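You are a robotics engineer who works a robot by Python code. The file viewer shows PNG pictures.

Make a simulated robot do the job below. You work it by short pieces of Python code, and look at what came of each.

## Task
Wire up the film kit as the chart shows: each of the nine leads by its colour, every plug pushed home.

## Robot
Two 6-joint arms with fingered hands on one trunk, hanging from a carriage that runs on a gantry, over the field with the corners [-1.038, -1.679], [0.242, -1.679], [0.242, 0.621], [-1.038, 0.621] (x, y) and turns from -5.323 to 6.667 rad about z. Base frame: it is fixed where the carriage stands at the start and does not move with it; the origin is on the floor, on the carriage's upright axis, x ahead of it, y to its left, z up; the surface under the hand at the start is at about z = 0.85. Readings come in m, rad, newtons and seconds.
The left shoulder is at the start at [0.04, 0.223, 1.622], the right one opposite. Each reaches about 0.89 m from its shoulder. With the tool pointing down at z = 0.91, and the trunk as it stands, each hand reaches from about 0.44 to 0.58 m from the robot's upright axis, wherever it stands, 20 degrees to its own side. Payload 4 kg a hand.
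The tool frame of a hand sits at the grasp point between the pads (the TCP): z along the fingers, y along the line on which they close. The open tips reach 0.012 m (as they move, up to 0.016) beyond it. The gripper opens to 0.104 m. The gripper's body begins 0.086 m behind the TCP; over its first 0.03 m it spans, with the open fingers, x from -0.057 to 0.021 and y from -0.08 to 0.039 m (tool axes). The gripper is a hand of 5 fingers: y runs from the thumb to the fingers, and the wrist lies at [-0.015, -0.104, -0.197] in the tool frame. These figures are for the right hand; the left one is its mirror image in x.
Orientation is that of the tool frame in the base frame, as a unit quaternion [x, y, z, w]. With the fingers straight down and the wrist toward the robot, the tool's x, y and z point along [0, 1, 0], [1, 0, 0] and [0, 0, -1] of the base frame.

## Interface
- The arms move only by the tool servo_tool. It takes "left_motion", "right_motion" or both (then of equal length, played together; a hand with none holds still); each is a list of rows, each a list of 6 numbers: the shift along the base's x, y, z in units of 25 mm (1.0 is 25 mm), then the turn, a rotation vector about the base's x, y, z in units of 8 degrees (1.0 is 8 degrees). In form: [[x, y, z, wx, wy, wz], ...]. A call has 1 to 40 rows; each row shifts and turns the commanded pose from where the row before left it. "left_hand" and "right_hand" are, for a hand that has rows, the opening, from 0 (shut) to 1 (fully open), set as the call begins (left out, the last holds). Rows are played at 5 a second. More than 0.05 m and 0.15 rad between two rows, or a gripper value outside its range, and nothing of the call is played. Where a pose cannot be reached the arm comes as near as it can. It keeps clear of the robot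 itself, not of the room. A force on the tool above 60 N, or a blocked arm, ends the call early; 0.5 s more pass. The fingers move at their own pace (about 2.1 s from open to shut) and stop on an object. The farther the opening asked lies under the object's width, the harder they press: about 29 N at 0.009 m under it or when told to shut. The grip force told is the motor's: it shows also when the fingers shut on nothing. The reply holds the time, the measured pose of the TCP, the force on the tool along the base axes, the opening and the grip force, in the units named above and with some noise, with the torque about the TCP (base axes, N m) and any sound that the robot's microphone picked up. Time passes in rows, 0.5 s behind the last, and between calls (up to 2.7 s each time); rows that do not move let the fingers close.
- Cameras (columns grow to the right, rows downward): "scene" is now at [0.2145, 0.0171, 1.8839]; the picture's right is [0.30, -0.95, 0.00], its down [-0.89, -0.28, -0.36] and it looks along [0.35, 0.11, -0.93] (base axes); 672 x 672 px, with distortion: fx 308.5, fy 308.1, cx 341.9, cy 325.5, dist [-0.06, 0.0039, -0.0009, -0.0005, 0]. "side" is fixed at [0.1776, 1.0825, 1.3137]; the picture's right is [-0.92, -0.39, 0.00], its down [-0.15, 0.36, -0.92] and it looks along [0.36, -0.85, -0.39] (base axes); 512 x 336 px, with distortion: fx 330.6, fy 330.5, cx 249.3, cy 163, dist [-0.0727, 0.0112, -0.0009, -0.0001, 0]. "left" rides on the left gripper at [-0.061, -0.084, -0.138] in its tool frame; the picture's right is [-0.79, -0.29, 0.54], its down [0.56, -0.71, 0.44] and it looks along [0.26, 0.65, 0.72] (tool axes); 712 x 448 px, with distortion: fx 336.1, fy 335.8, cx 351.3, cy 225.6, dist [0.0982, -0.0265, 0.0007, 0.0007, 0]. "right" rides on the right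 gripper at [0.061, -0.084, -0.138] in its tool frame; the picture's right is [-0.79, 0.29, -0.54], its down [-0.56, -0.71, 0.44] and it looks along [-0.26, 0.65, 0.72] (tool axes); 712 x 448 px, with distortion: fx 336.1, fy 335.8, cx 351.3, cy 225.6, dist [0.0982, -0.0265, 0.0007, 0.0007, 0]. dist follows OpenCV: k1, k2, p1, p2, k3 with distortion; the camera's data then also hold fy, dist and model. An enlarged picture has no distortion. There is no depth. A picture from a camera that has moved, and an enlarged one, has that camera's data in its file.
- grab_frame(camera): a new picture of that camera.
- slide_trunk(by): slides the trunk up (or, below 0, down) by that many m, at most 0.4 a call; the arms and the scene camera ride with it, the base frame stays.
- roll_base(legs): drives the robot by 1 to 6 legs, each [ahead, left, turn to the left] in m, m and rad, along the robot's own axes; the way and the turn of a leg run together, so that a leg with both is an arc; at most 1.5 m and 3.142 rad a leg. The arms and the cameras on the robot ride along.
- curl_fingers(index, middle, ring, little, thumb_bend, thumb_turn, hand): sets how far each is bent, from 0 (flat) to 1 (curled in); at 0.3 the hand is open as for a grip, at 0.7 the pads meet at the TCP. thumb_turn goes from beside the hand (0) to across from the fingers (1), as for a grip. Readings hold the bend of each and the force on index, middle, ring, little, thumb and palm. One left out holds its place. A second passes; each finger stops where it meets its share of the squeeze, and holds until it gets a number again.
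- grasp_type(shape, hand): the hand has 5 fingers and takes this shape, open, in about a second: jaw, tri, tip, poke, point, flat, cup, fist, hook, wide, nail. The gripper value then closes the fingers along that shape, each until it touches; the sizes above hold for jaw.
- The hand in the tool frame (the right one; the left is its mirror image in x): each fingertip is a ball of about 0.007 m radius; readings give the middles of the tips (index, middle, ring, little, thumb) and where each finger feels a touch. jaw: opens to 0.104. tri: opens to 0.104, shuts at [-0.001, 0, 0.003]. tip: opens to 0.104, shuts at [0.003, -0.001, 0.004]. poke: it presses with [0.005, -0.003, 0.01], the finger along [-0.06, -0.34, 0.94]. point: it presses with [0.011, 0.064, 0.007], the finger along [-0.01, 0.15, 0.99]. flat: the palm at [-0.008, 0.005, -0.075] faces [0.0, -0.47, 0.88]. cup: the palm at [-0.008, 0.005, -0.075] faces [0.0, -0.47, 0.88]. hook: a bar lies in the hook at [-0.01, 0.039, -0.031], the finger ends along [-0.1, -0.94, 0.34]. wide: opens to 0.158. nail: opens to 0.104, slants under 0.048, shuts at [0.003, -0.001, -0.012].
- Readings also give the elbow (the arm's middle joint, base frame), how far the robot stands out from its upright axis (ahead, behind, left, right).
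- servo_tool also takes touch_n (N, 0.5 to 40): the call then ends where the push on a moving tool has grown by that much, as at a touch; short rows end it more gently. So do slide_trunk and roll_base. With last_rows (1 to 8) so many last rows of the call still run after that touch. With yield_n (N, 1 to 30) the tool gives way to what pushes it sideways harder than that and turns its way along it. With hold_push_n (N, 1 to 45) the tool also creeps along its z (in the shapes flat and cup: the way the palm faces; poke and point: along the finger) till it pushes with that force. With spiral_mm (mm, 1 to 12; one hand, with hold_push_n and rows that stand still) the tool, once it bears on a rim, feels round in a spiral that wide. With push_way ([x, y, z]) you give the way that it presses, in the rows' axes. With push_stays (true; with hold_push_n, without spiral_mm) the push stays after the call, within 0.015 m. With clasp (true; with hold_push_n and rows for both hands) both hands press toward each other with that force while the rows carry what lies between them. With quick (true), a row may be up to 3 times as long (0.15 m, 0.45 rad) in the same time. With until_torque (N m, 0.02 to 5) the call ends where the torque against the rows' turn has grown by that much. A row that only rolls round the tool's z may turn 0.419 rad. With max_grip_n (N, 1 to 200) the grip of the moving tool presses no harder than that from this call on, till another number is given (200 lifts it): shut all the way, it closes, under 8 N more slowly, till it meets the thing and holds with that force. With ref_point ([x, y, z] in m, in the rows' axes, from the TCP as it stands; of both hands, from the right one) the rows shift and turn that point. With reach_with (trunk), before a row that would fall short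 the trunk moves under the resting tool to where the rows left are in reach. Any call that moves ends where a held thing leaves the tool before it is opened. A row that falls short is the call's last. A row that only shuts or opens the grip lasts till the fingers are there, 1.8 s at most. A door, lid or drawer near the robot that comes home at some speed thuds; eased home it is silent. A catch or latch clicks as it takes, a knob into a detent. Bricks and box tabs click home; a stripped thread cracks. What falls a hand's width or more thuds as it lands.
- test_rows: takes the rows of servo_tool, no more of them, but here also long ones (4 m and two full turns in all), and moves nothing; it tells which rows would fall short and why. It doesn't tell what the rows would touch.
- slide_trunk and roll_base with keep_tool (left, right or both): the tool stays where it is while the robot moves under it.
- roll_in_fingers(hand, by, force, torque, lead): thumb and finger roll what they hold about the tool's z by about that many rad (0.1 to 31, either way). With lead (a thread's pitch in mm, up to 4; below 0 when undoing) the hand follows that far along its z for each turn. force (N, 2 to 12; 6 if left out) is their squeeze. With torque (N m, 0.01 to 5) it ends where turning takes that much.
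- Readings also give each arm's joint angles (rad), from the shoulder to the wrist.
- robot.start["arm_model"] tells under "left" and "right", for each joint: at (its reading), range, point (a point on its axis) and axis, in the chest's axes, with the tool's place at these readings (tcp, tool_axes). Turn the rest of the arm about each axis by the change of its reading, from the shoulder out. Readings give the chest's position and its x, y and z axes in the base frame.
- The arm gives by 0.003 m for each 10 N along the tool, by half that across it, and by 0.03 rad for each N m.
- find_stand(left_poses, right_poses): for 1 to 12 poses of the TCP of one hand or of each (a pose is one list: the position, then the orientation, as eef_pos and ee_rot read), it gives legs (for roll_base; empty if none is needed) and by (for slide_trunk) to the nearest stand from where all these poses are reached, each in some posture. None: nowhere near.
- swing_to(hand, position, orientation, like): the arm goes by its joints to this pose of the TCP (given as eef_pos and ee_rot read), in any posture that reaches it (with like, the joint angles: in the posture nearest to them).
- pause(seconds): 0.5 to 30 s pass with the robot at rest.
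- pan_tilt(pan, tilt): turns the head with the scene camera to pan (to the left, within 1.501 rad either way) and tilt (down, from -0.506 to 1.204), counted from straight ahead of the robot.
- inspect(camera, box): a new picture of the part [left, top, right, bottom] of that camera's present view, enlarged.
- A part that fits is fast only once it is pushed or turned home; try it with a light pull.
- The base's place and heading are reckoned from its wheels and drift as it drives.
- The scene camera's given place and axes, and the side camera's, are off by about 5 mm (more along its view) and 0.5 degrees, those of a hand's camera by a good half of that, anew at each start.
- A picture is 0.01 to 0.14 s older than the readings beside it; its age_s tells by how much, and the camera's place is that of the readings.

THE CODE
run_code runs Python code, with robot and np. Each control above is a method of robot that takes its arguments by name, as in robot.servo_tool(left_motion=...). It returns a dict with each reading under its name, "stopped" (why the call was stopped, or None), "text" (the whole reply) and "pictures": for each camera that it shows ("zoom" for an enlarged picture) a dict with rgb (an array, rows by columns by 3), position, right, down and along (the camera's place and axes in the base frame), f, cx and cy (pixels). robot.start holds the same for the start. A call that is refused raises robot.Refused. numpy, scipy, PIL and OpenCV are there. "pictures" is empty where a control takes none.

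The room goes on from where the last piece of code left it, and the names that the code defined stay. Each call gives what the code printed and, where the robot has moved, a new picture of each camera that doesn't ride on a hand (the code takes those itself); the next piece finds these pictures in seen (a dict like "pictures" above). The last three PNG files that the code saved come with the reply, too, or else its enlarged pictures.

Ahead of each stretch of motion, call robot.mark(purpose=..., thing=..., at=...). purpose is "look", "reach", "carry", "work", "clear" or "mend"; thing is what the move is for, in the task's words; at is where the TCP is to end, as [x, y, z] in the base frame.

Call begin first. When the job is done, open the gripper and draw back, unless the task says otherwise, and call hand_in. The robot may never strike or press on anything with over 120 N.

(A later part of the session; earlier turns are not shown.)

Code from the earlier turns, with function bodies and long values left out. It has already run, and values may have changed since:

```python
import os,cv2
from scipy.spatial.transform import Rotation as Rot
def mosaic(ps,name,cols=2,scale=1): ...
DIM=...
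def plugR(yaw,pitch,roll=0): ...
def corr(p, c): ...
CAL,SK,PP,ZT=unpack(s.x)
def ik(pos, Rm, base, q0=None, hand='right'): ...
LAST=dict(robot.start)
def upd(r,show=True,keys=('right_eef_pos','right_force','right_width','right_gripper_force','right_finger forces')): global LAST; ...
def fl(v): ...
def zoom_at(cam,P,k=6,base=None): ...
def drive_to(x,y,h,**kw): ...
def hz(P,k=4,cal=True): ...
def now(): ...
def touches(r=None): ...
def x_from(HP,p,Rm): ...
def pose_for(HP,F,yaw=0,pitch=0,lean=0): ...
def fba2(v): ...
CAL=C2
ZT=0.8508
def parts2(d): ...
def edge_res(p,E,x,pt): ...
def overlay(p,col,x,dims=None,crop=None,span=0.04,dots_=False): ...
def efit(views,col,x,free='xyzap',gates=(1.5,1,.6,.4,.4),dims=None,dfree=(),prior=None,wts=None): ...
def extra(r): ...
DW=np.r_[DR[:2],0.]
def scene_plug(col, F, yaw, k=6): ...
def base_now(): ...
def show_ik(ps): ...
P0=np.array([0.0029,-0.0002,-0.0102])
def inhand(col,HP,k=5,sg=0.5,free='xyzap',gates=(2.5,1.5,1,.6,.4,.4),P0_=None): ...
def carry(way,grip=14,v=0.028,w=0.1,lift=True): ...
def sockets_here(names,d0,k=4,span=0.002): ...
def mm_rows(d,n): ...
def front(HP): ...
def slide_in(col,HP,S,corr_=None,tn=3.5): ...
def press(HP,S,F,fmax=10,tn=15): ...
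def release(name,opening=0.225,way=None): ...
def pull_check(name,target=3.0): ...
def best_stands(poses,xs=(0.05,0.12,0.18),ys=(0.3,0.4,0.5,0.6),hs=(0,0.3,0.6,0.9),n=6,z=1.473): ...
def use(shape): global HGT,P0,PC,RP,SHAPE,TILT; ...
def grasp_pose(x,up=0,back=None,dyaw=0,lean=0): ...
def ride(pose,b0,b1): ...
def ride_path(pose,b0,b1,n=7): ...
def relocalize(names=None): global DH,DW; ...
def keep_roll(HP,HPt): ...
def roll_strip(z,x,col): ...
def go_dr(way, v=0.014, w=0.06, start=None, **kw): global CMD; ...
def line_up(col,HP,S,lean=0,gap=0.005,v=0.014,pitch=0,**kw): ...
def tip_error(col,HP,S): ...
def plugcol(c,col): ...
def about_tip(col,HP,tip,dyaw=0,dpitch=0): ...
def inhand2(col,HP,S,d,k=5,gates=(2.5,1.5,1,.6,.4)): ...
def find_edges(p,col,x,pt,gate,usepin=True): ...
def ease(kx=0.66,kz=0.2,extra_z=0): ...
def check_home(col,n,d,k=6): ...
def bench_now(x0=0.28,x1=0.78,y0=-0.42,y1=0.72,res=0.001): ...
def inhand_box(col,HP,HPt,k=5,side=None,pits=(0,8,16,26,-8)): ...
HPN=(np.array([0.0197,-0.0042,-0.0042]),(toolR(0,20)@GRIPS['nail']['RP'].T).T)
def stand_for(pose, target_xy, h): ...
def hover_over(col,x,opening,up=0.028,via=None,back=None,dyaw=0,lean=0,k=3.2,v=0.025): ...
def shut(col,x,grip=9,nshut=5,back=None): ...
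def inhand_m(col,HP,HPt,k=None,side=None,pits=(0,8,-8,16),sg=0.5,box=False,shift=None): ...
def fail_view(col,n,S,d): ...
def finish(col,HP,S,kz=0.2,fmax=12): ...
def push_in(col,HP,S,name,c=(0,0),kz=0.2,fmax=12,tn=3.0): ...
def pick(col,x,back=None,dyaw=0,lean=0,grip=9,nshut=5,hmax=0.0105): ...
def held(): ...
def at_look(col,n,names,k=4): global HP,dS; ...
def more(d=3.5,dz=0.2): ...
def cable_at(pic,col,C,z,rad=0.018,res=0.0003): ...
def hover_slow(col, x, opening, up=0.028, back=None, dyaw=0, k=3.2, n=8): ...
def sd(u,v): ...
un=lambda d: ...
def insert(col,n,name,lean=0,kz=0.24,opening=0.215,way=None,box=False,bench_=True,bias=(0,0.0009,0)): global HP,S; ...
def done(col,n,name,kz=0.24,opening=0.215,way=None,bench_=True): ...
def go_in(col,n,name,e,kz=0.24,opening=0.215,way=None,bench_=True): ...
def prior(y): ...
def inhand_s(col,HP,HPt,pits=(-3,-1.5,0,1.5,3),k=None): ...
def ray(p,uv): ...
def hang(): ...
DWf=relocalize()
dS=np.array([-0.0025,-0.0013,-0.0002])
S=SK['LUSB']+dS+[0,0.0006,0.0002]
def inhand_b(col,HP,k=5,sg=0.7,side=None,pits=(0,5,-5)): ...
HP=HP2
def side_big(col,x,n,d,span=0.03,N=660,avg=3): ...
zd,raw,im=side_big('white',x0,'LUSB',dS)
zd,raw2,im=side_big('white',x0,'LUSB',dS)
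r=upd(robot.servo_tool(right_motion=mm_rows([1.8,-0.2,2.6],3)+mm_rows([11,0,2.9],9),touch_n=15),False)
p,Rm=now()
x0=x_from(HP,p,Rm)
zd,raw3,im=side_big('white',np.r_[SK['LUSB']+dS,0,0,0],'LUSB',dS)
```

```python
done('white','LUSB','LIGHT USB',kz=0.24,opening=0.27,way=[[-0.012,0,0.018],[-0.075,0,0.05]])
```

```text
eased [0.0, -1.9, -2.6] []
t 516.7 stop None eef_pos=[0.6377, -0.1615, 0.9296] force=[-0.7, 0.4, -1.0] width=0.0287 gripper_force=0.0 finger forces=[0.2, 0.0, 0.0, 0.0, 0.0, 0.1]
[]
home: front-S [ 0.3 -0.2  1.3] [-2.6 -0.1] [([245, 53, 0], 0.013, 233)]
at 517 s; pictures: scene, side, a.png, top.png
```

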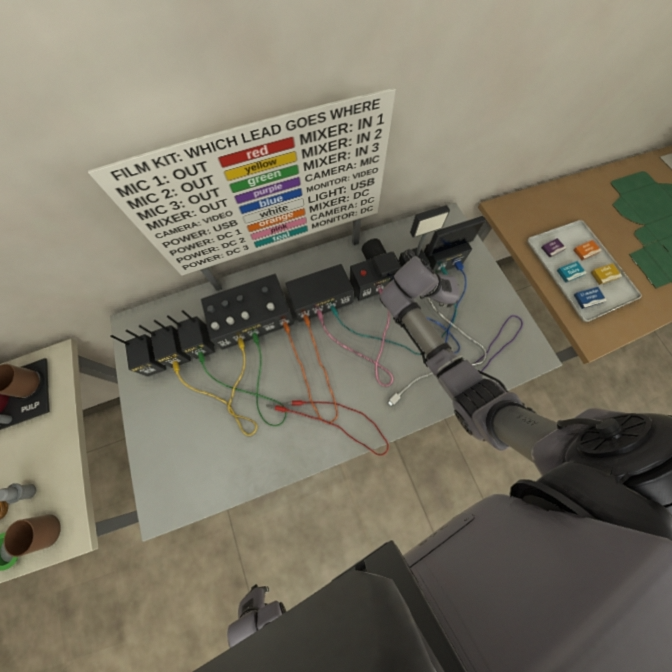

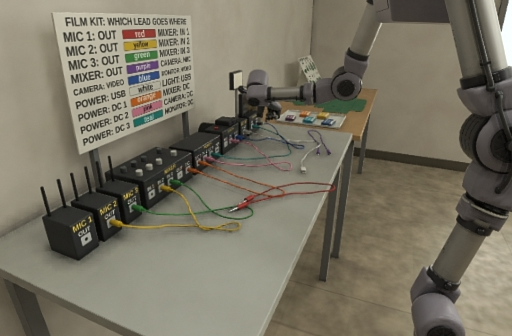

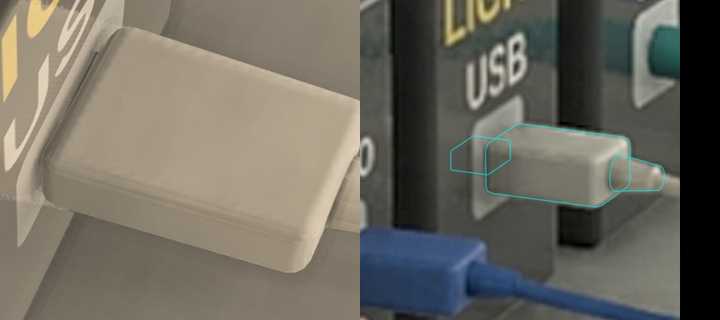

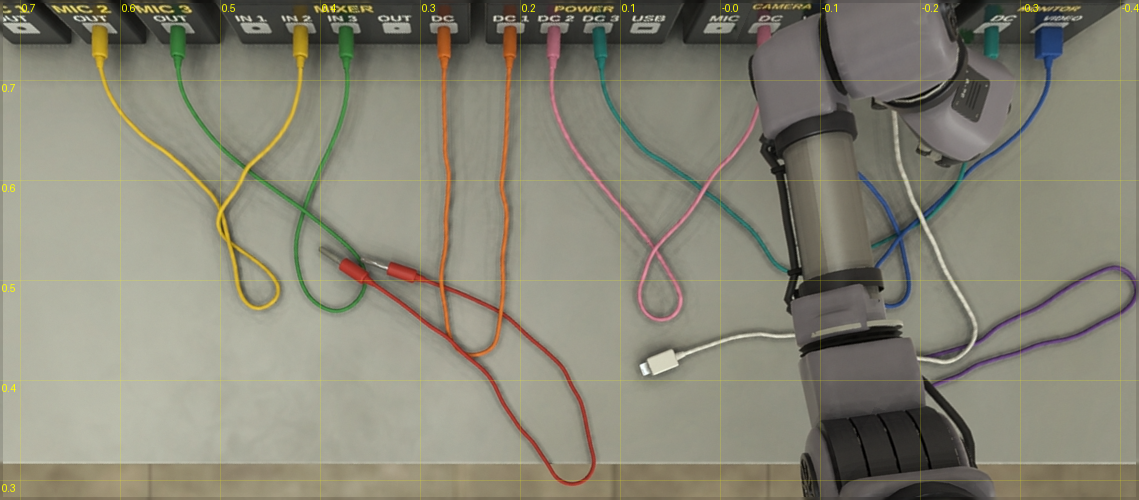

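```python
best=None
for dx in (-0.003,0,0.003):
    for dy in (-0.003,0,0.003):
        F=np.array([0.4145+dx+DW[0],0.072+dy+DW[1],ZT+0.00588])
        if best is None: zB=corr(zoom_at('scene',F,6),CAL['scene'])
        y,q=efit([zB],'white',np.r_[F,np.radians(107),0,0],free='xya',gates=(3,2,1.5,1,.8))
        if best is None or q[0][2]>best[1][0][2]: best=(y,q)
xB,q=best; print(xB,np.degrees(xB[3]),q); xw=xB.copy(); xw[:3]-=DWf(xB[1])
mosaic([overlay(zB,'white',xB,crop=420,span=0.035)],'a.png',1)
best_stands([grasp_pose(xw),grasp_pose(xw,0.05)],xs=(-0.16,-0.1,-0.04,0.02),ys=(0.15,0.22,0.3,0.38),hs=(-0.1,0.05,0.2,0.35,0.5),n=8)
print(); best_stands([pose_for(HPN,SK['PUSB']-[0.075,0,-0.03],lean=-5),pose_for(HPN,SK['PUSB'],lean=-5)],xs=(0.1,0.14,0.18),ys=(0.3,0.36,0.42,0.48),hs=(0.05,0.2,0.35),n=8)
```

```text
[0.4106 0.0717 0.8567 1.9392 0.     0.    ] 111.11058068757094 [([139, 29, 34], 0.113, 113)]
(0.75, -0.16, 0.22, 0.2, [[0.2, 0.1, 1.1, 0.5, -0.8, -0.1], [0.2, 0.2, 1.4, 0.5, -0.9, 0.1]])
(0.73, -0.1, 0.3, 0.05, [[0.2, 0.2, 1.2, 0.7, -0.8, -0.2], [0.1, 0.2, 1.4, 0.6, -1.0, -0.1]])
(0.72, -0.04, 0.38, -0.1, [[0.2, 0.2, 1.2, 0.8, -0.9, -0.4], [0.1, 0.2, 1.4, 0.7, -1.0, -0.3]])
(0.72, -0.1, 0.38, 0.05, [[0.2, 0.3, 1.1, 0.9, -0.8, -0.4], [0.1, 0.4, 1.3, 0.8, -0.9, -0.2]])
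(0.72, -0.16, 0.15, 0.2, [[0.3, -0.0, 1.1, 0.3, -0.7, 0.0], [0.2, -0.0, 1.3, 0.3, -0.9, 0.1]])
(0.71, -0.1, 0.22, 0.05, [[0.2, -0.0, 1.2, 0.4, -0.8, -0.2], [0.1, -0.0, 1.5, 0.4, -1.0, -0.1]])
(0.71, -0.16, 0.3, 0.2, [[0.2, 0.3, 1.1, 0.8, -0.8, -0.2], [0.1, 0.3, 1.3, 0.7, -0.9, -0.0]])
(0.7, -0.1, 0.38, 0.2, [[0.0, 0.5, 1.2, 1.0, -0.7, -0.2], [-0.1, 0.6, 1.5, 0.9, -0.8, -0.0]])

(0.6, 0.18, 0.42, 0.05, [[0.0, -0.0, 1.4, -0.6, -1.4, 2.1], [0.3, -0.0, 1.0, -0.7, -1.2, 2.2]])
(0.59, 0.18, 0.48, 0.05, [[0.0, 0.1, 1.4, -0.5, -1.4, 2.1], [0.3, 0.1, 1.0, -0.5, -1.2, 2.2]])
(0.57, 0.18, 0.48, 0.2, [[-0.1, 0.3, 1.5, -0.4, -1.4, 2.2], [0.1, 0.2, 1.1, -0.4, -1.3, 2.2]])
(0.57, 0.14, 0.48, 0.2, [[0.0, 0.3, 1.4, -0.4, -1.4, 2.2], [0.3, 0.2, 1.0, -0.4, -1.2, 2.2]])
(0.55, 0.14, 0.42, 0.2, [[0.0, 0.1, 1.4, -0.5, -1.5, 2.2], [0.3, 0.1, 1.0, -0.5, -1.3, 2.3]])
(0.54, 0.18, 0.42, 0.2, [[-0.1, 0.1, 1.5, -0.5, -1.5, 2.2], [0.2, 0.1, 1.2, -0.5, -1.3, 2.3]])
(0.54, 0.14, 0.48, 0.35, [[-0.2, 0.4, 1.5, -0.2, -1.5, 2.4], [0.1, 0.4, 1.1, -0.2, -1.3, 2.3]])
(0.54, 0.14, 0.36, 0.2, [[0.1, -0.0, 1.4, -0.6, -1.5, 2.2], [0.3, 0.0, 1.0, -0.6, -1.3, 2.3]])
at 517 s; pictures: a.png
```

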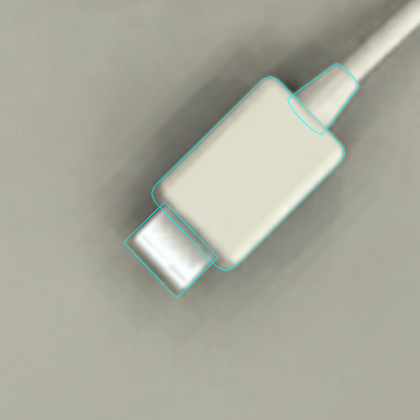

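```python
b1=(-0.045,0.37,0.04); print(ik(*grasp_pose(xw,lean=-3),b1+(1.473,)))
robot.mark(purpose='reach',thing='second white plug',at=fl(grasp_pose(xw)[0]))
drive_to(*b1); DWf=relocalize()
x=xw.copy(); x[:3]+=DWf(xw[1])
x,T=hover_over('white',x,0.26,back=0.018,lean=-3); mosaic([T[0],T[1]['rgb']],'a.png',2,0.8)
```

```text
(array([ 0.0356,  0.321 ,  0.    ,  1.3387,  0.784 , -0.8933, -0.2271]), 3.773395799735613e-15)
t 518.7 stop None eef_pos=[0.3957, -0.0939, 0.9296] force=[-0.8, 0.4, 0.3] width=0.0287 robot x, y, heading=[-0.035, 0.3684, 0.036]
drift [-3.2 -0.9  0. ] heading 0.0008 n 5
hover fit [1.  1.3 0. ] 111.5 [([183, 37, 75], 0.026, 256)] width 0.0278
at 523 s; pictures: scene, side, a.png
```

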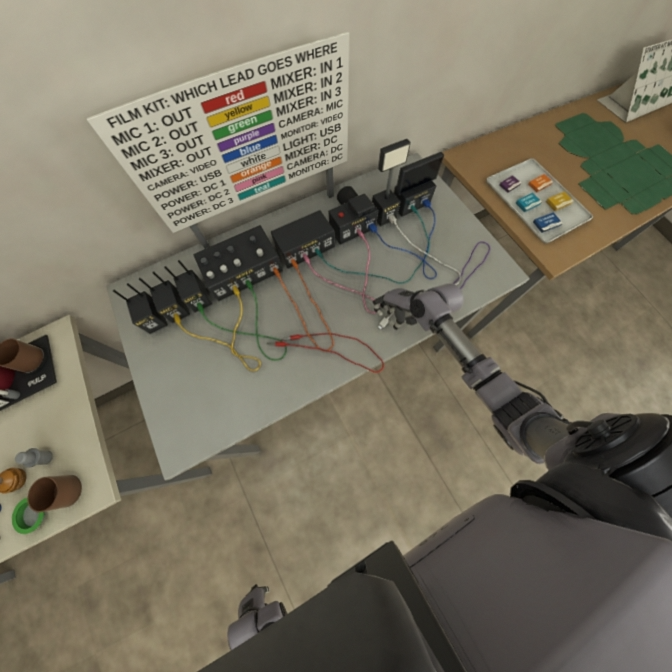

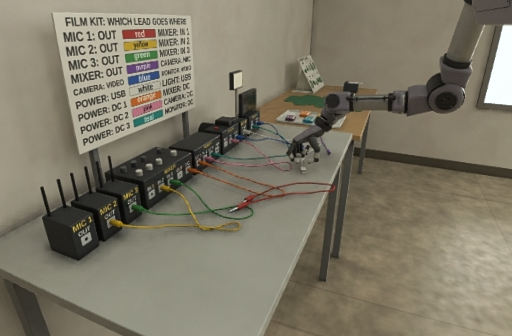

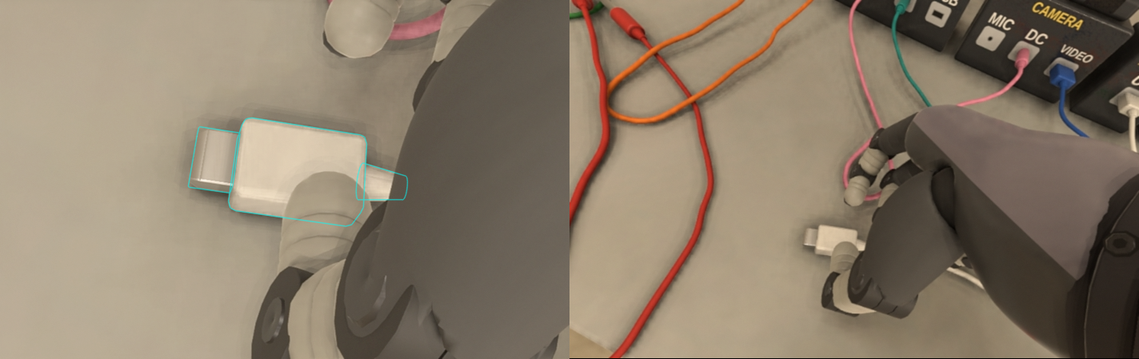

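```python
HP,zg,y=pick('white',x,back=0.018,lean=-3,hmax=0.011); HP_table=HP
og=overlay(zg,'white',y)
assert abs(HP[0][0]-0.02)<0.004 and HP[1][0,0]>0.87
b0=base_now(); b1=(0.175,0.41,0.06)
pre=ride(pose_for(HP,SK['PUSB']+DW-[0.085,0,-0.035],yaw=25),b1,b0); print(pre[0],now()[0]); show_ik([pre])
robot.mark(purpose='carry',thing='second white plug to POWER USB',at=fl(pose_for(HP,SK['PUSB']+DW)[0]))
p,Rm=now(); r=carry([(p+[0.003,0,0.04],Rot.from_euler('z',-15,degrees=True).as_matrix()@Rm),pre],grip=16); print(held())
drive_to(*b1); print(held()); DWf=relocalize(); dS=DWf(SK['PUSB'][1])
look=pose_for(HP,SK['PUSB']+dS-[0.066,0,-0.025],lean=-2)
r=carry([look],lift=False,v=0.02,grip=16); print(held())
HP,z,x=inhand_m('white',HP,HP_table,box=True,pits=(0,6,12,-6)); dS,T=sockets_here(('PUSB',),dS,4)
mosaic([overlay(z,'white',x,crop=408,span=0.03),robot.grab_frame(camera='right')['pictures']['right']['rgb'][20:428,100:508],np.vstack(T)],'a.png',3,0.9); bench_now(y0=-0.42,y1=0.5,res=0.0008)
```

```text
down: tips above bench [5.7 8.2] [0.6, 0.0, 0.0, 0.0, 0.0, 0.0] True
t 527.9 stop None eef_pos=[0.4168, 0.0578, 0.8441] force=[0.3, -0.6, 2.7] width=0.0135 gripper_force=9.4 finger forces=[10.4, 0.1, 0.0, 0.1, 8.0, 0.1]
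gripped [ 0.0196 -0.004  -0.0058] [ 0.9121 -0.2184  0.347 ] [([175, 6, 94], 0.032, 249)] [array([ 0.0044,  0.009 , -0.0082]), array([ 0.0015, -0.0109, -0.0115])] tips [0.0068 0.0081]
[0.412  0.0232 0.9134] [0.4174 0.0565 0.8443]
[-0.11  0.03  0.    1.59 -0.53 -1.14  1.7 ] 0.0
t 532.4 stop None eef_pos=[0.4125, 0.0248, 0.9128] force=[0.2, 0.5, -0.6] width=0.0116 gripper_force=15.7 finger forces=[14.0, 0.0, 0.1, 0.1, 14.1, 0.1]
True
t 534.3 stop None eef_pos=[0.6333, 0.0816, 0.9132] force=[0.4, 0.2, 0.0] width=0.0116 robot x, y, heading=[0.1745, 0.4127, 0.074]
True
drift [-2.5 -0.5  0. ] heading 0.0004 n 5
t 536.1 stop None eef_pos=[0.649, 0.0835, 0.9015] force=[0.3, 0.2, -0.3] width=0.0113 gripper_force=16.1 finger forces=[14.9, 0.0, 0.0, 0.0, 14.9, 0.1]
True
in hand [-2.5 -0.4  1.8] [([158, 2, 84], 0.061, 179)] back 16.8 off [-0.2 -0.7  0.2] others [(177, [-2.1, 0.4]), (176, [-1.7, 1.3]), (175, [-1.8, 1.2])]
sockets at [-2.4 -3.3 -1.7] [0.984] -> [-2.7 -2.9 -0.7]
at 536 s; pictures: scene, side, a.png, top.png
```

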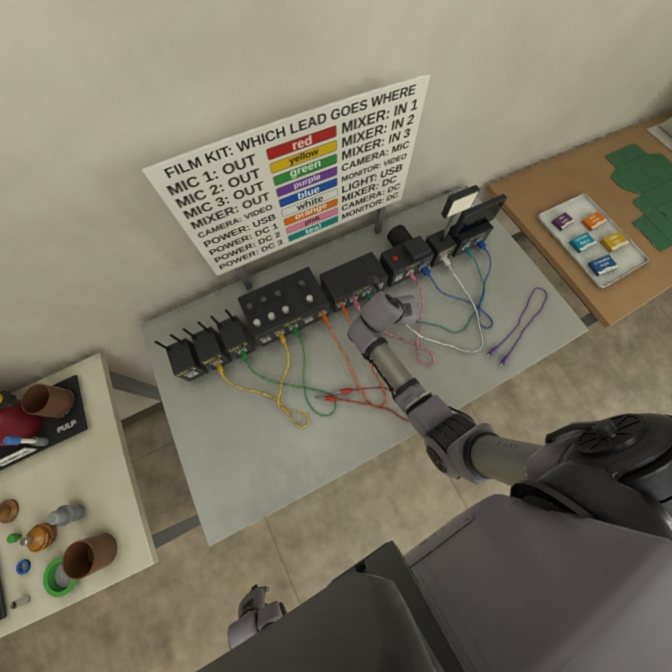

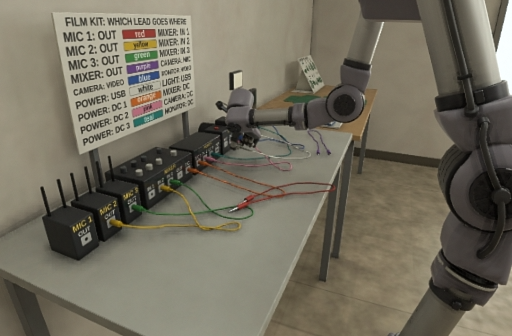

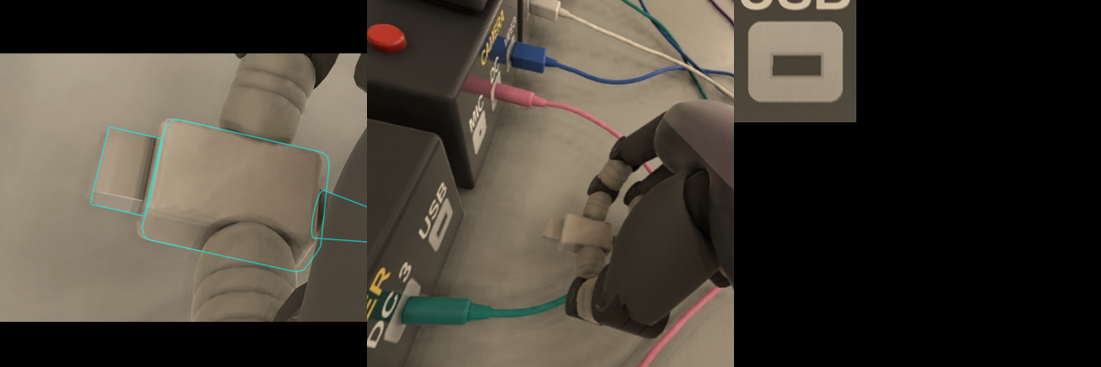

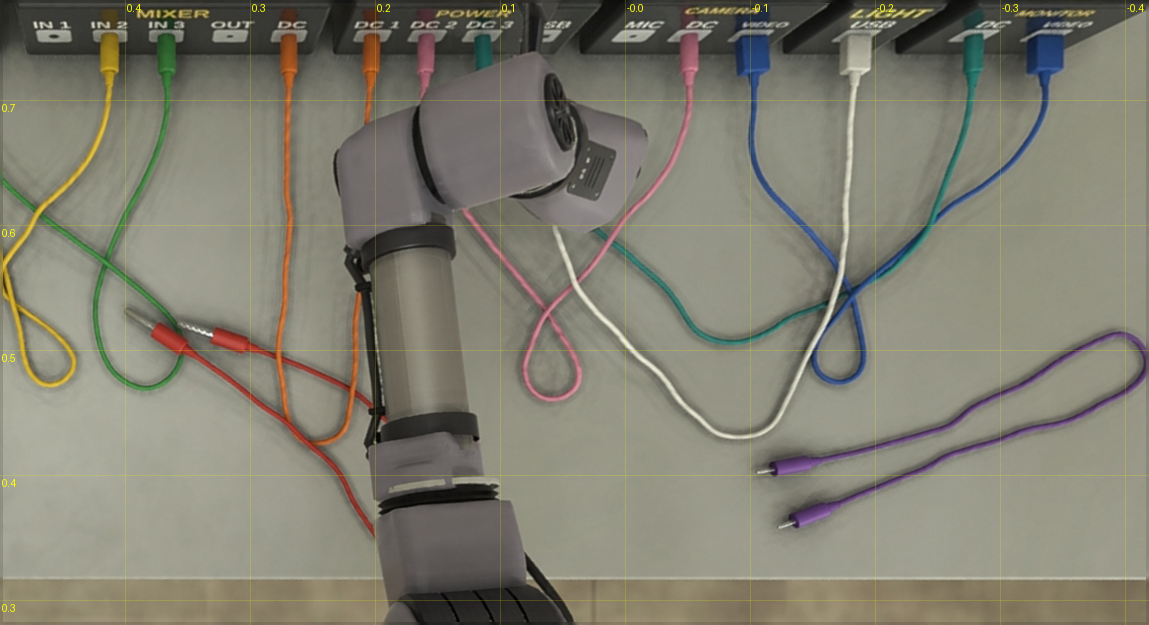

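```python
p,Rm=now(); x0=x_from(HP,p,Rm); z=hz(x0[:3]-0.008*plugR(*x0[3:])[:,0],5)
back=(HP[0]-P0)@HP[1][:,0]; C=x0[:3]-plugR(*x0[3:])[:,0]*back; v=C-z['position']; v/=np.linalg.norm(v)
def prior(y):
    u=plugR(*y[3:])[:,0]; e=y[:3]-C; e-=u*(e@u); return np.array([e@v*1000/0.7])
res=[]
for rl in (-4,0,4):
    for dx in (0,0.0006):
        y,q=efit([z],'white',x0+[dx,0,0,0,0,np.radians(rl)],free='xyzapr',gates=(1.5,1,.6,.4,.4),prior=prior); print(np.degrees(y[3:]).round(1),((y[:3]-x0[:3])*1000).round(1),q); res.append((q[0][2],y))
yb=max(res,key=lambda a:a[0])[1]
im=overlay(z,'white',yb,crop=640,span=0.026); mosaic([im[100:540]],'a.png',1,1.3)
```

```text
[-1.7  1.2  6.8] [ 1. -0.  0.] [([188, 6, 69], 0.027, 220)]
[-1.7  1.1  6.8] [ 1. -0.  0.] [([187, 6, 70], 0.027, 221)]
[-1.7  1.1  6.8] [ 1. -0.  0.] [([187, 6, 70], 0.027, 221)]
[-1.7  1.1  6.8] [ 1. -0.  0.] [([188, 6, 70], 0.027, 221)]
[-1.7  1.1  6.8] [ 1. -0.  0.] [([187, 6, 70], 0.027, 222)]
[-1.7  1.2  6.8] [ 1. -0.  0.] [([188, 6, 69], 0.027, 220)]
at 536 s; pictures: a.png
```

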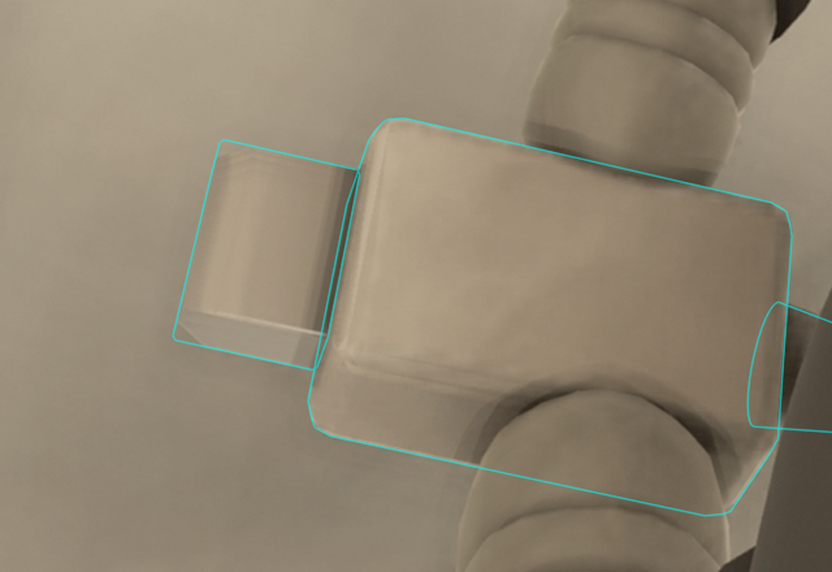

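```python
HP=(Rm.T@(yb[:3]-p),Rm.T@plugR(*yb[3:]))
S=SK['PUSB']+dS+[0,0.0008,0]
pl=DIM['usb']['pl']; a,Ri=pose_for(HP,S-[0.005+pl,0,0],0,0,-5.5)
r=go_dr([(a+[-0.012,0,0.004],Ri),(a,Ri)],v=0.012,start=now()); print(r['right_force'],r['right_finger forces'],touches())
HP,z,x=inhand_b('white',HP); e,yw,pt=tip_error('white',HP,S)
zd,raw3,im=side_big('white',x,'PUSB',dS,span=0.04); mosaic([overlay(z,'white',x,crop=440,span=0.03),robot.grab_frame(camera='right')['pictures']['right']['rgb'][:440,130:570],im[110:550]],'a.png',3,0.85)
```

```text
[-0.8, 0.1, 0.6] [15.0, 0.1, 0.0, 0.0, 14.9, 0.0] [array([ 0.0042,  0.0061, -0.0085]), array([ 0.0031, -0.0125, -0.0108])]
in hand [0.6 1.3 5.9] [([197, 6, 84], 0.029, 236)] [(235, [0.6, 1.2]), (234, [0.5, 1.1])]
tip-S [-5.   0.1  0.2] yaw,pitch 0.5 1.2 reading-cmd [-0.7  0.8  0.4]
at 538 s; pictures: scene, side, a.png
```

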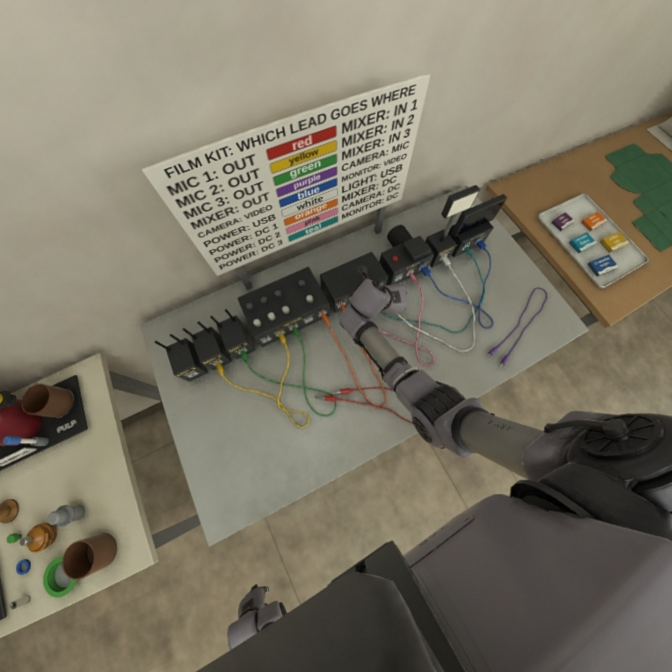

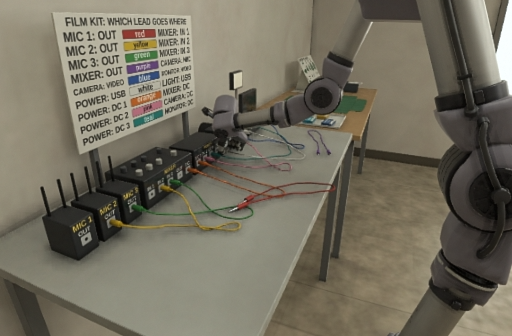

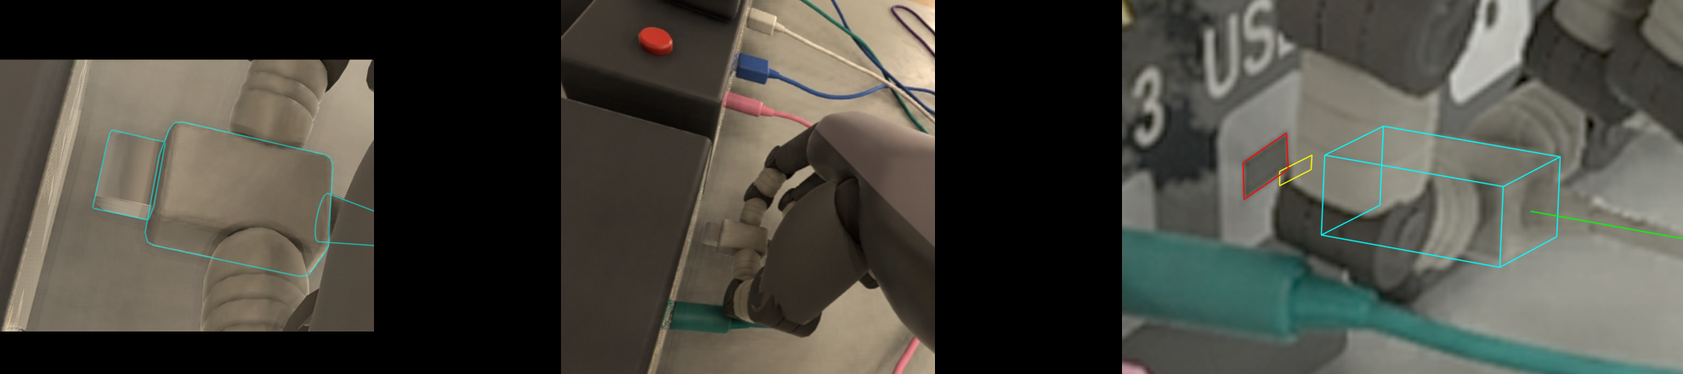

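```python
ok=push_in('white',HP,S,'POWER USB',c=-e[1:]*1000*0.7,kz=0.24,fmax=13); print(LAST['right_finger forces'],touches())
if not ok and LAST['right_force'][0]<-6 and front(HP)[0]>S[0]-0.003: ok=more(4.0,0.3)
if ok: done('white','PUSB','POWER USB',0.24,0.22,[[-0.003,-0.0015,0.02],[-0.05,-0.002,0.055]])
else:
    p,Rm=now(); zd,raw3,im=side_big('white',x_from(HP,p,Rm),'PUSB',dS,span=0.04); mosaic([raw3[110:550],im[110:550],hz(S-[0.015,0,0],4)['rgb']],'a.png',3,0.7)
print(ok)
```

```text
slid: front-S [-7.3  0.8 -0.6] depth 1.8 force [-0.4, -0.1, 0.7] grip 16.3 True []
[15.1, 0.0, 0.0, 0.1, 15.8, 0.0] [array([ 0.0038,  0.0059, -0.0073]), array([ 0.0026, -0.0115, -0.011 ])]
False
at 540 s; pictures: scene, side, a.png
```

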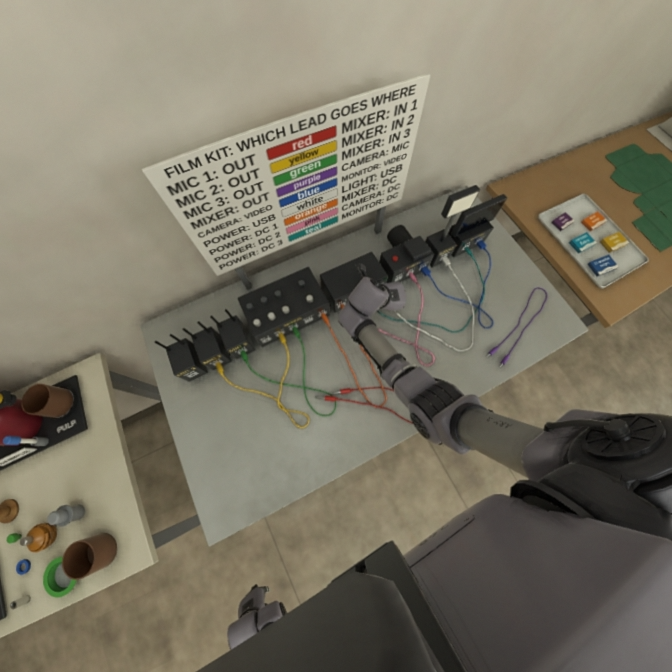

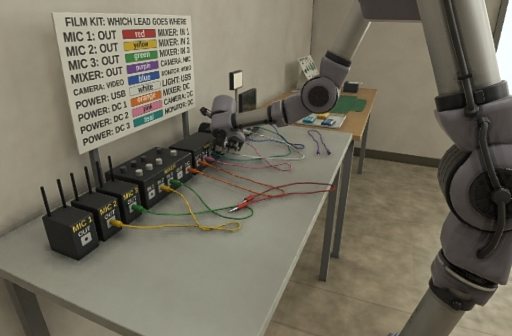

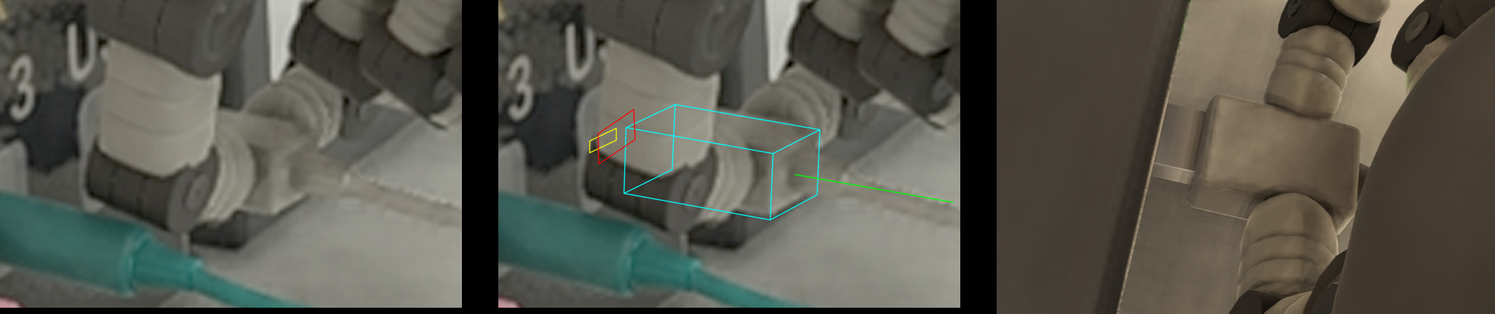

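```python
ok=finish('white',HP,S,0.22,13); print(LAST['right_finger forces'],touches())
if not ok and LAST['right_force'][0]<-6 and front(HP)[0]>S[0]-0.003: ok=more(4.0,0.2)
if ok: done('white','PUSB','POWER USB',0.22,0.22,[[-0.003,-0.0015,0.02],[-0.05,-0.002,0.055]])
else:
    p,Rm=now(); zd,raw3,im=side_big('white',x_from(HP,p,Rm),'PUSB',dS,span=0.04); mosaic([raw3[110:550],im[110:550],hz(S-[0.015,0,0],4)['rgb']],'a.png',3,0.7)
print(ok)
```

```text
pressed: front-S [ 3.3 -0.  -0.4] force [-10.0, -1.2, 0.1] grip 15.8 False ['heard: snap']
[16.6, 0.1, 0.0, 0.0, 16.2, 0.0] [array([ 0.0038,  0.0051, -0.0091]), array([-0.0009, -0.011 , -0.0126])]
eased [-2.2, -0.6, 0.3] []
t 547.4 stop None eef_pos=[0.6693, 0.0793, 0.9348] force=[0.6, -0.4, 1.0] width=0.0234 gripper_force=0.0 finger forces=[0.0, 0.0, 0.0, 0.0, 0.1, 0.0]
[]
home: front-S [-0.9  1.   2.1] [0.2 0.1] [([236, 52, 0], 0.011, 213)]
True
at 547 s; pictures: scene, side, a.png, top.png
```

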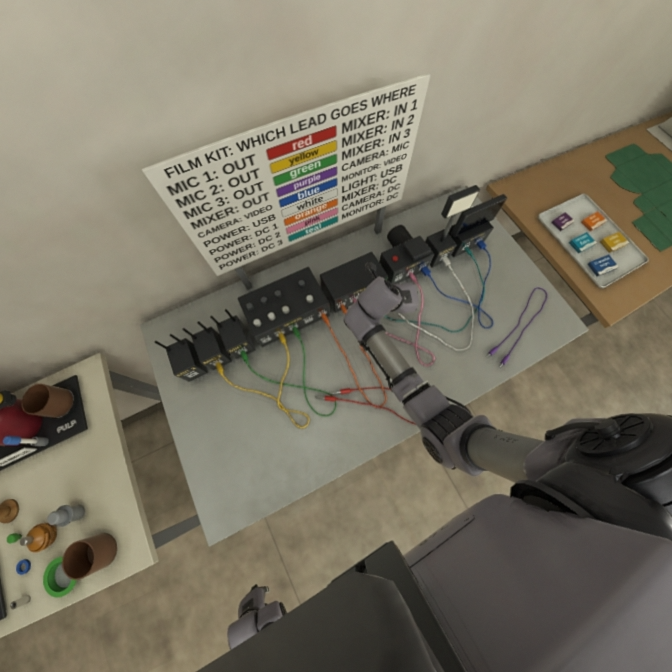

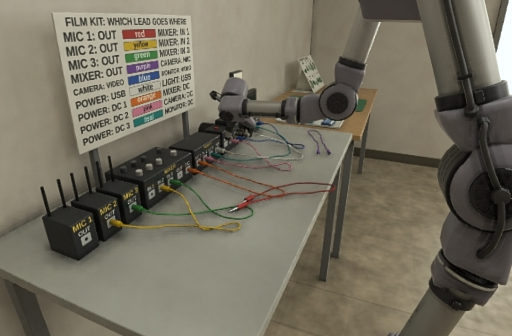

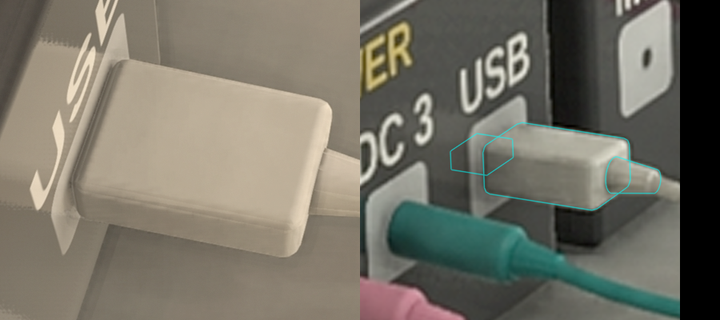

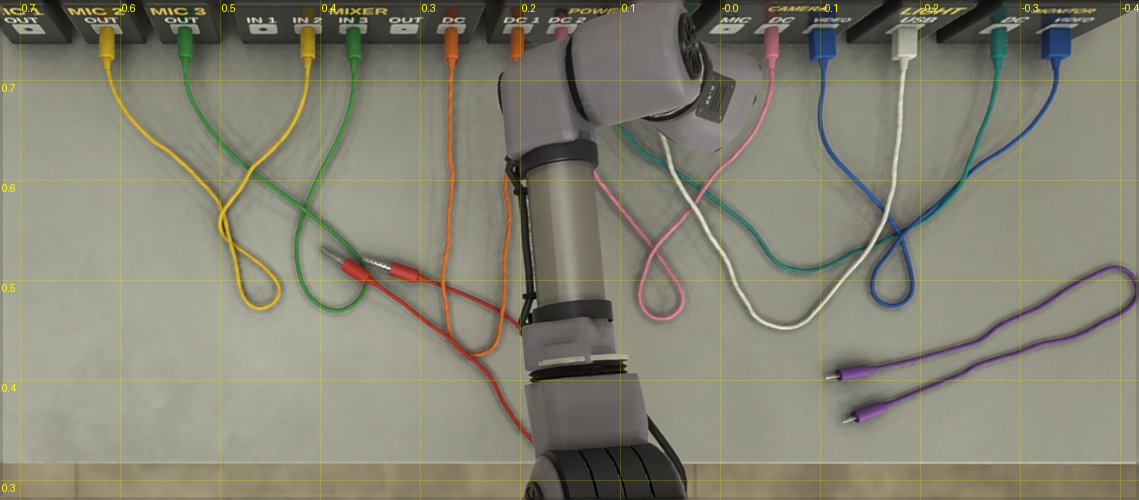

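```python
xo,q,z=scene_plug('red',np.array([0.518,0.375])+DW[:2],57); print(xo,np.degrees(xo[3]),q)
xi,q,z2=scene_plug('red',np.array([0.513,0.33])+DW[:2],75); print(xi,np.degrees(xi[3]),q)
za=zoom_at('scene',np.array([0.5,0.33,ZT+0.007])+DW,10); zb=zoom_at('side',np.array([0.5,0.33,ZT+0.007]),10); zc=zoom_at('side',np.array([0.42,0.25,ZT+0.007]),6)
mosaic([za['rgb'],cv2.resize(zb['rgb'],None,fx=1.3,fy=1.3),overlay(z,'red',xo,crop=430,span=0.05),cv2.resize(zc['rgb'],None,fx=1.3,fy=1.3)],'a.png',2,0.95)
```

```text
[0.513  0.376  0.8578 1.0003 0.     0.    ] 57.313455577489684 [([140, 34, 103, 0], 0.128, 131)]
[0.5084 0.33   0.8578 1.2547 0.     0.    ] 71.89110737069294 [([139, 32, 84, 0], 0.123, 125)]
at 547 s; pictures: a.png
```

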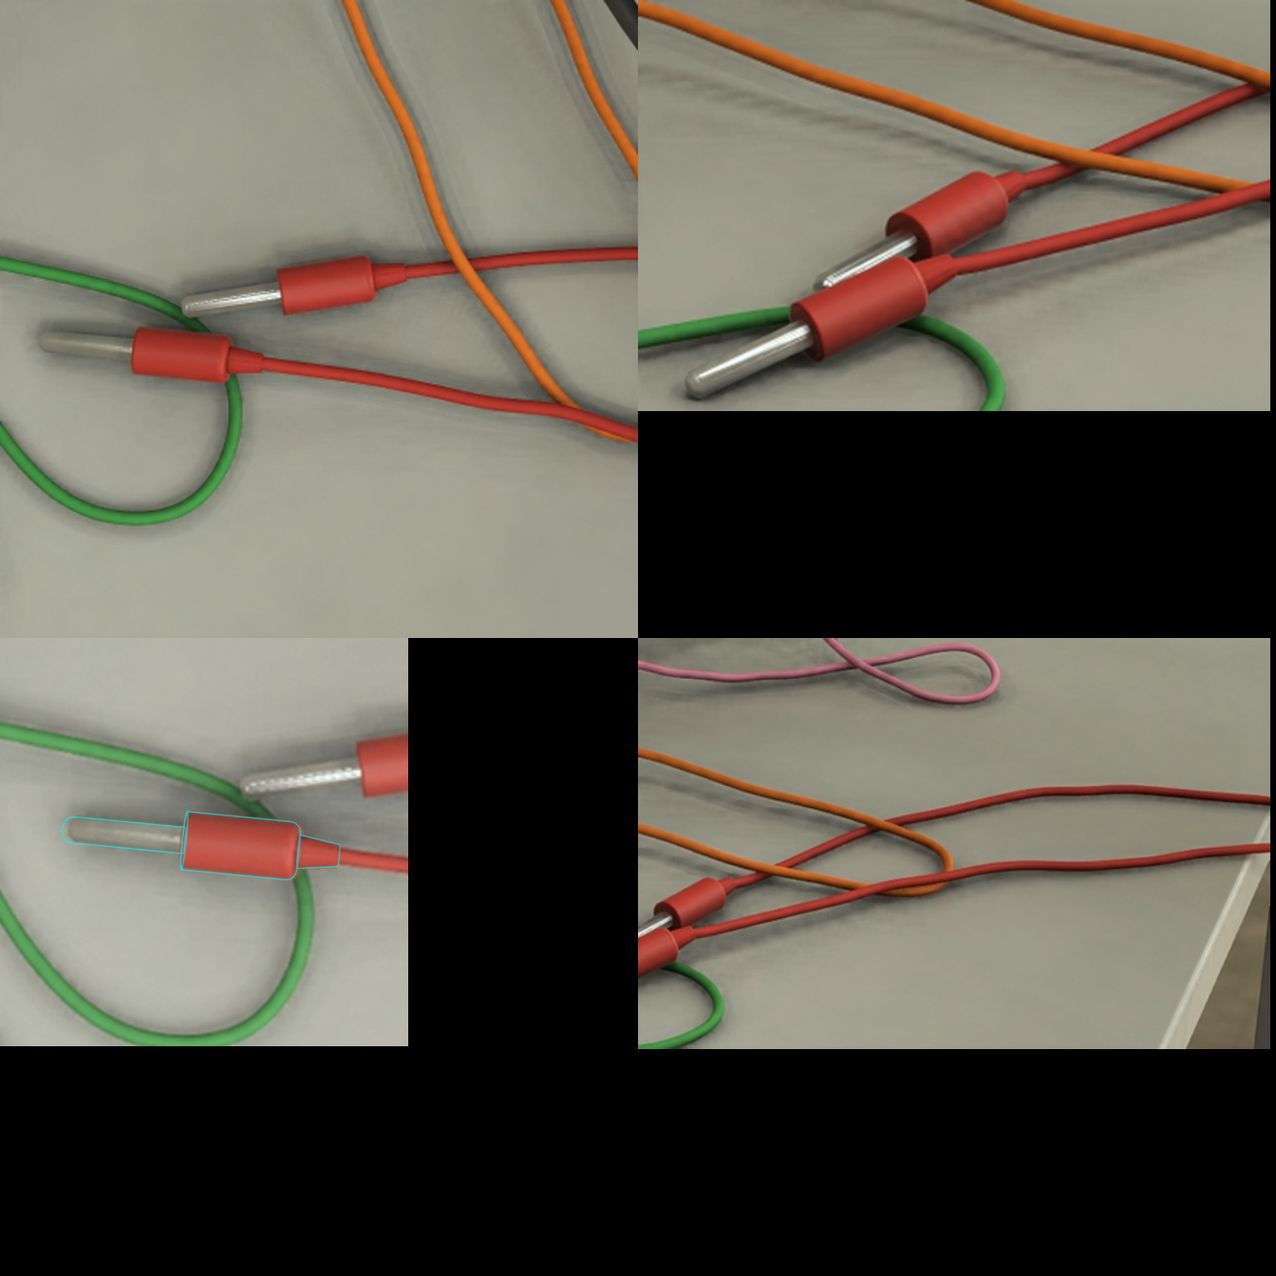

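```python
xw=xi.copy(); xw[:3]-=DWf(xi[1]); xow=xo.copy(); xow[:3]-=DWf(xo[1])
b1=(-0.035,0.54,0.42); print(ik(*grasp_pose(xw),b1+(1.473,)),ride_path(now(),base_now(),b1).round(3).T)
robot.mark(purpose='reach',thing='first red plug',at=fl(grasp_pose(xw)[0]))
drive_to(*b1); DWf=relocalize()
x=xw.copy(); x[:3]+=DWf(xw[1])
x,T=hover_over('red',x,0.205); mosaic([T[0],T[1]['rgb']],'a.png',2,0.8)
```

```text
(array([-0.2274,  0.2729,  0.    ,  1.4061, -0.251 , -0.625 ,  1.4108]), 8.139471822261103e-16) [[ 0.667  0.654  0.637  0.618  0.595  0.57   0.541]
 [ 0.079  0.134  0.188  0.241  0.293  0.344  0.393]
 [ 0.175  0.143  0.11   0.076  0.04   0.003 -0.035]]
t 549.4 stop None eef_pos=[0.5426, 0.3914, 0.9341] force=[-0.6, 0.8, 0.5] width=0.0234 robot x, y, heading=[-0.0393, 0.5376, 0.416]
drift [-1.9  1.   0. ] heading 0.0006 n 4
hover fit [ 1.6 -0.8  0. ] 71.6 [([141, 16, 207, 20], 0.029, 350)] width 0.0211
at 552 s; pictures: scene, side, a.png
```

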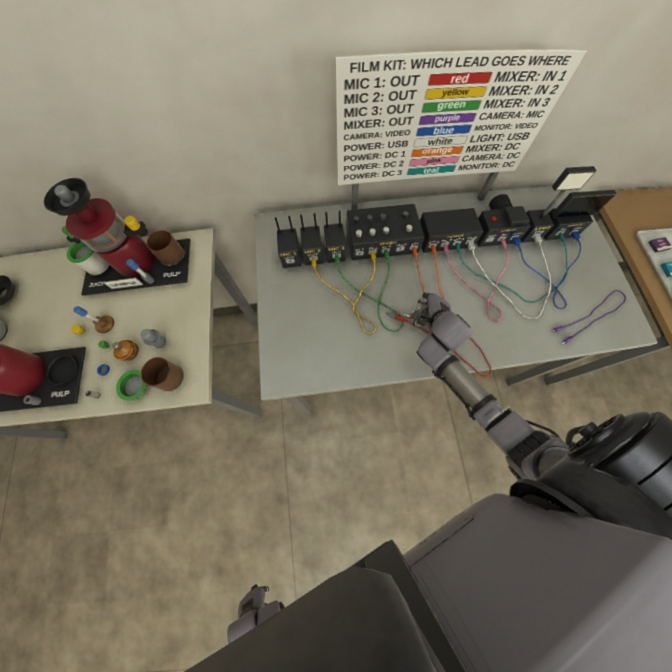

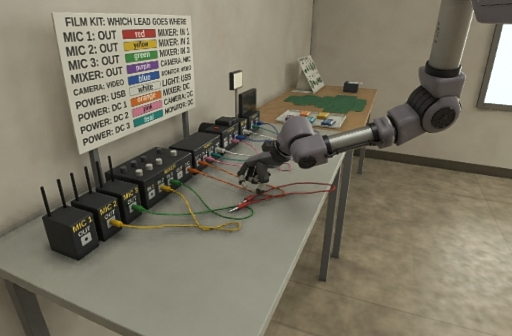

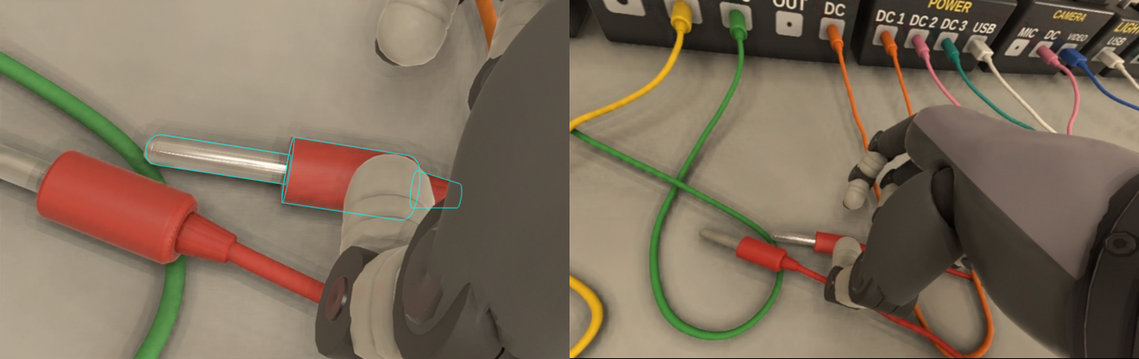

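```python
x2=x.copy(); x2[:3]-=0.001*plugR(x[3],0)[:,1]
HP,zg,y=pick('red',x2); HP_table=HP
mosaic([overlay(zg,'red',y),cv2.resize(zoom_at('side',np.array([0.5,0.33,ZT+0.015]),8)['rgb'],None,fx=1.33,fy=1.33)],'a.png',2,0.8)
```

```text
down: tips above bench [6.9 6.6] [0.1, 0.0, 0.1, 0.0, 0.4, 0.0] True
t 556.6 stop None eef_pos=[0.5048, 0.3125, 0.8454] force=[-1.3, 0.3, 2.5] width=0.0094 gripper_force=9.4 finger forces=[7.7, 0.1, 0.0, 0.0, 9.2, 0.1]
gripped [ 0.02   -0.0045 -0.006 ] [ 0.9051 -0.254   0.341 ] [([169, 10, 178, 46], 0.044, 351)] [array([ 0.0069,  0.0041, -0.0131]), array([ 0.0012, -0.0085, -0.0125])] tips [0.0071 0.0076]
at 557 s; pictures: scene, side, a.png
```

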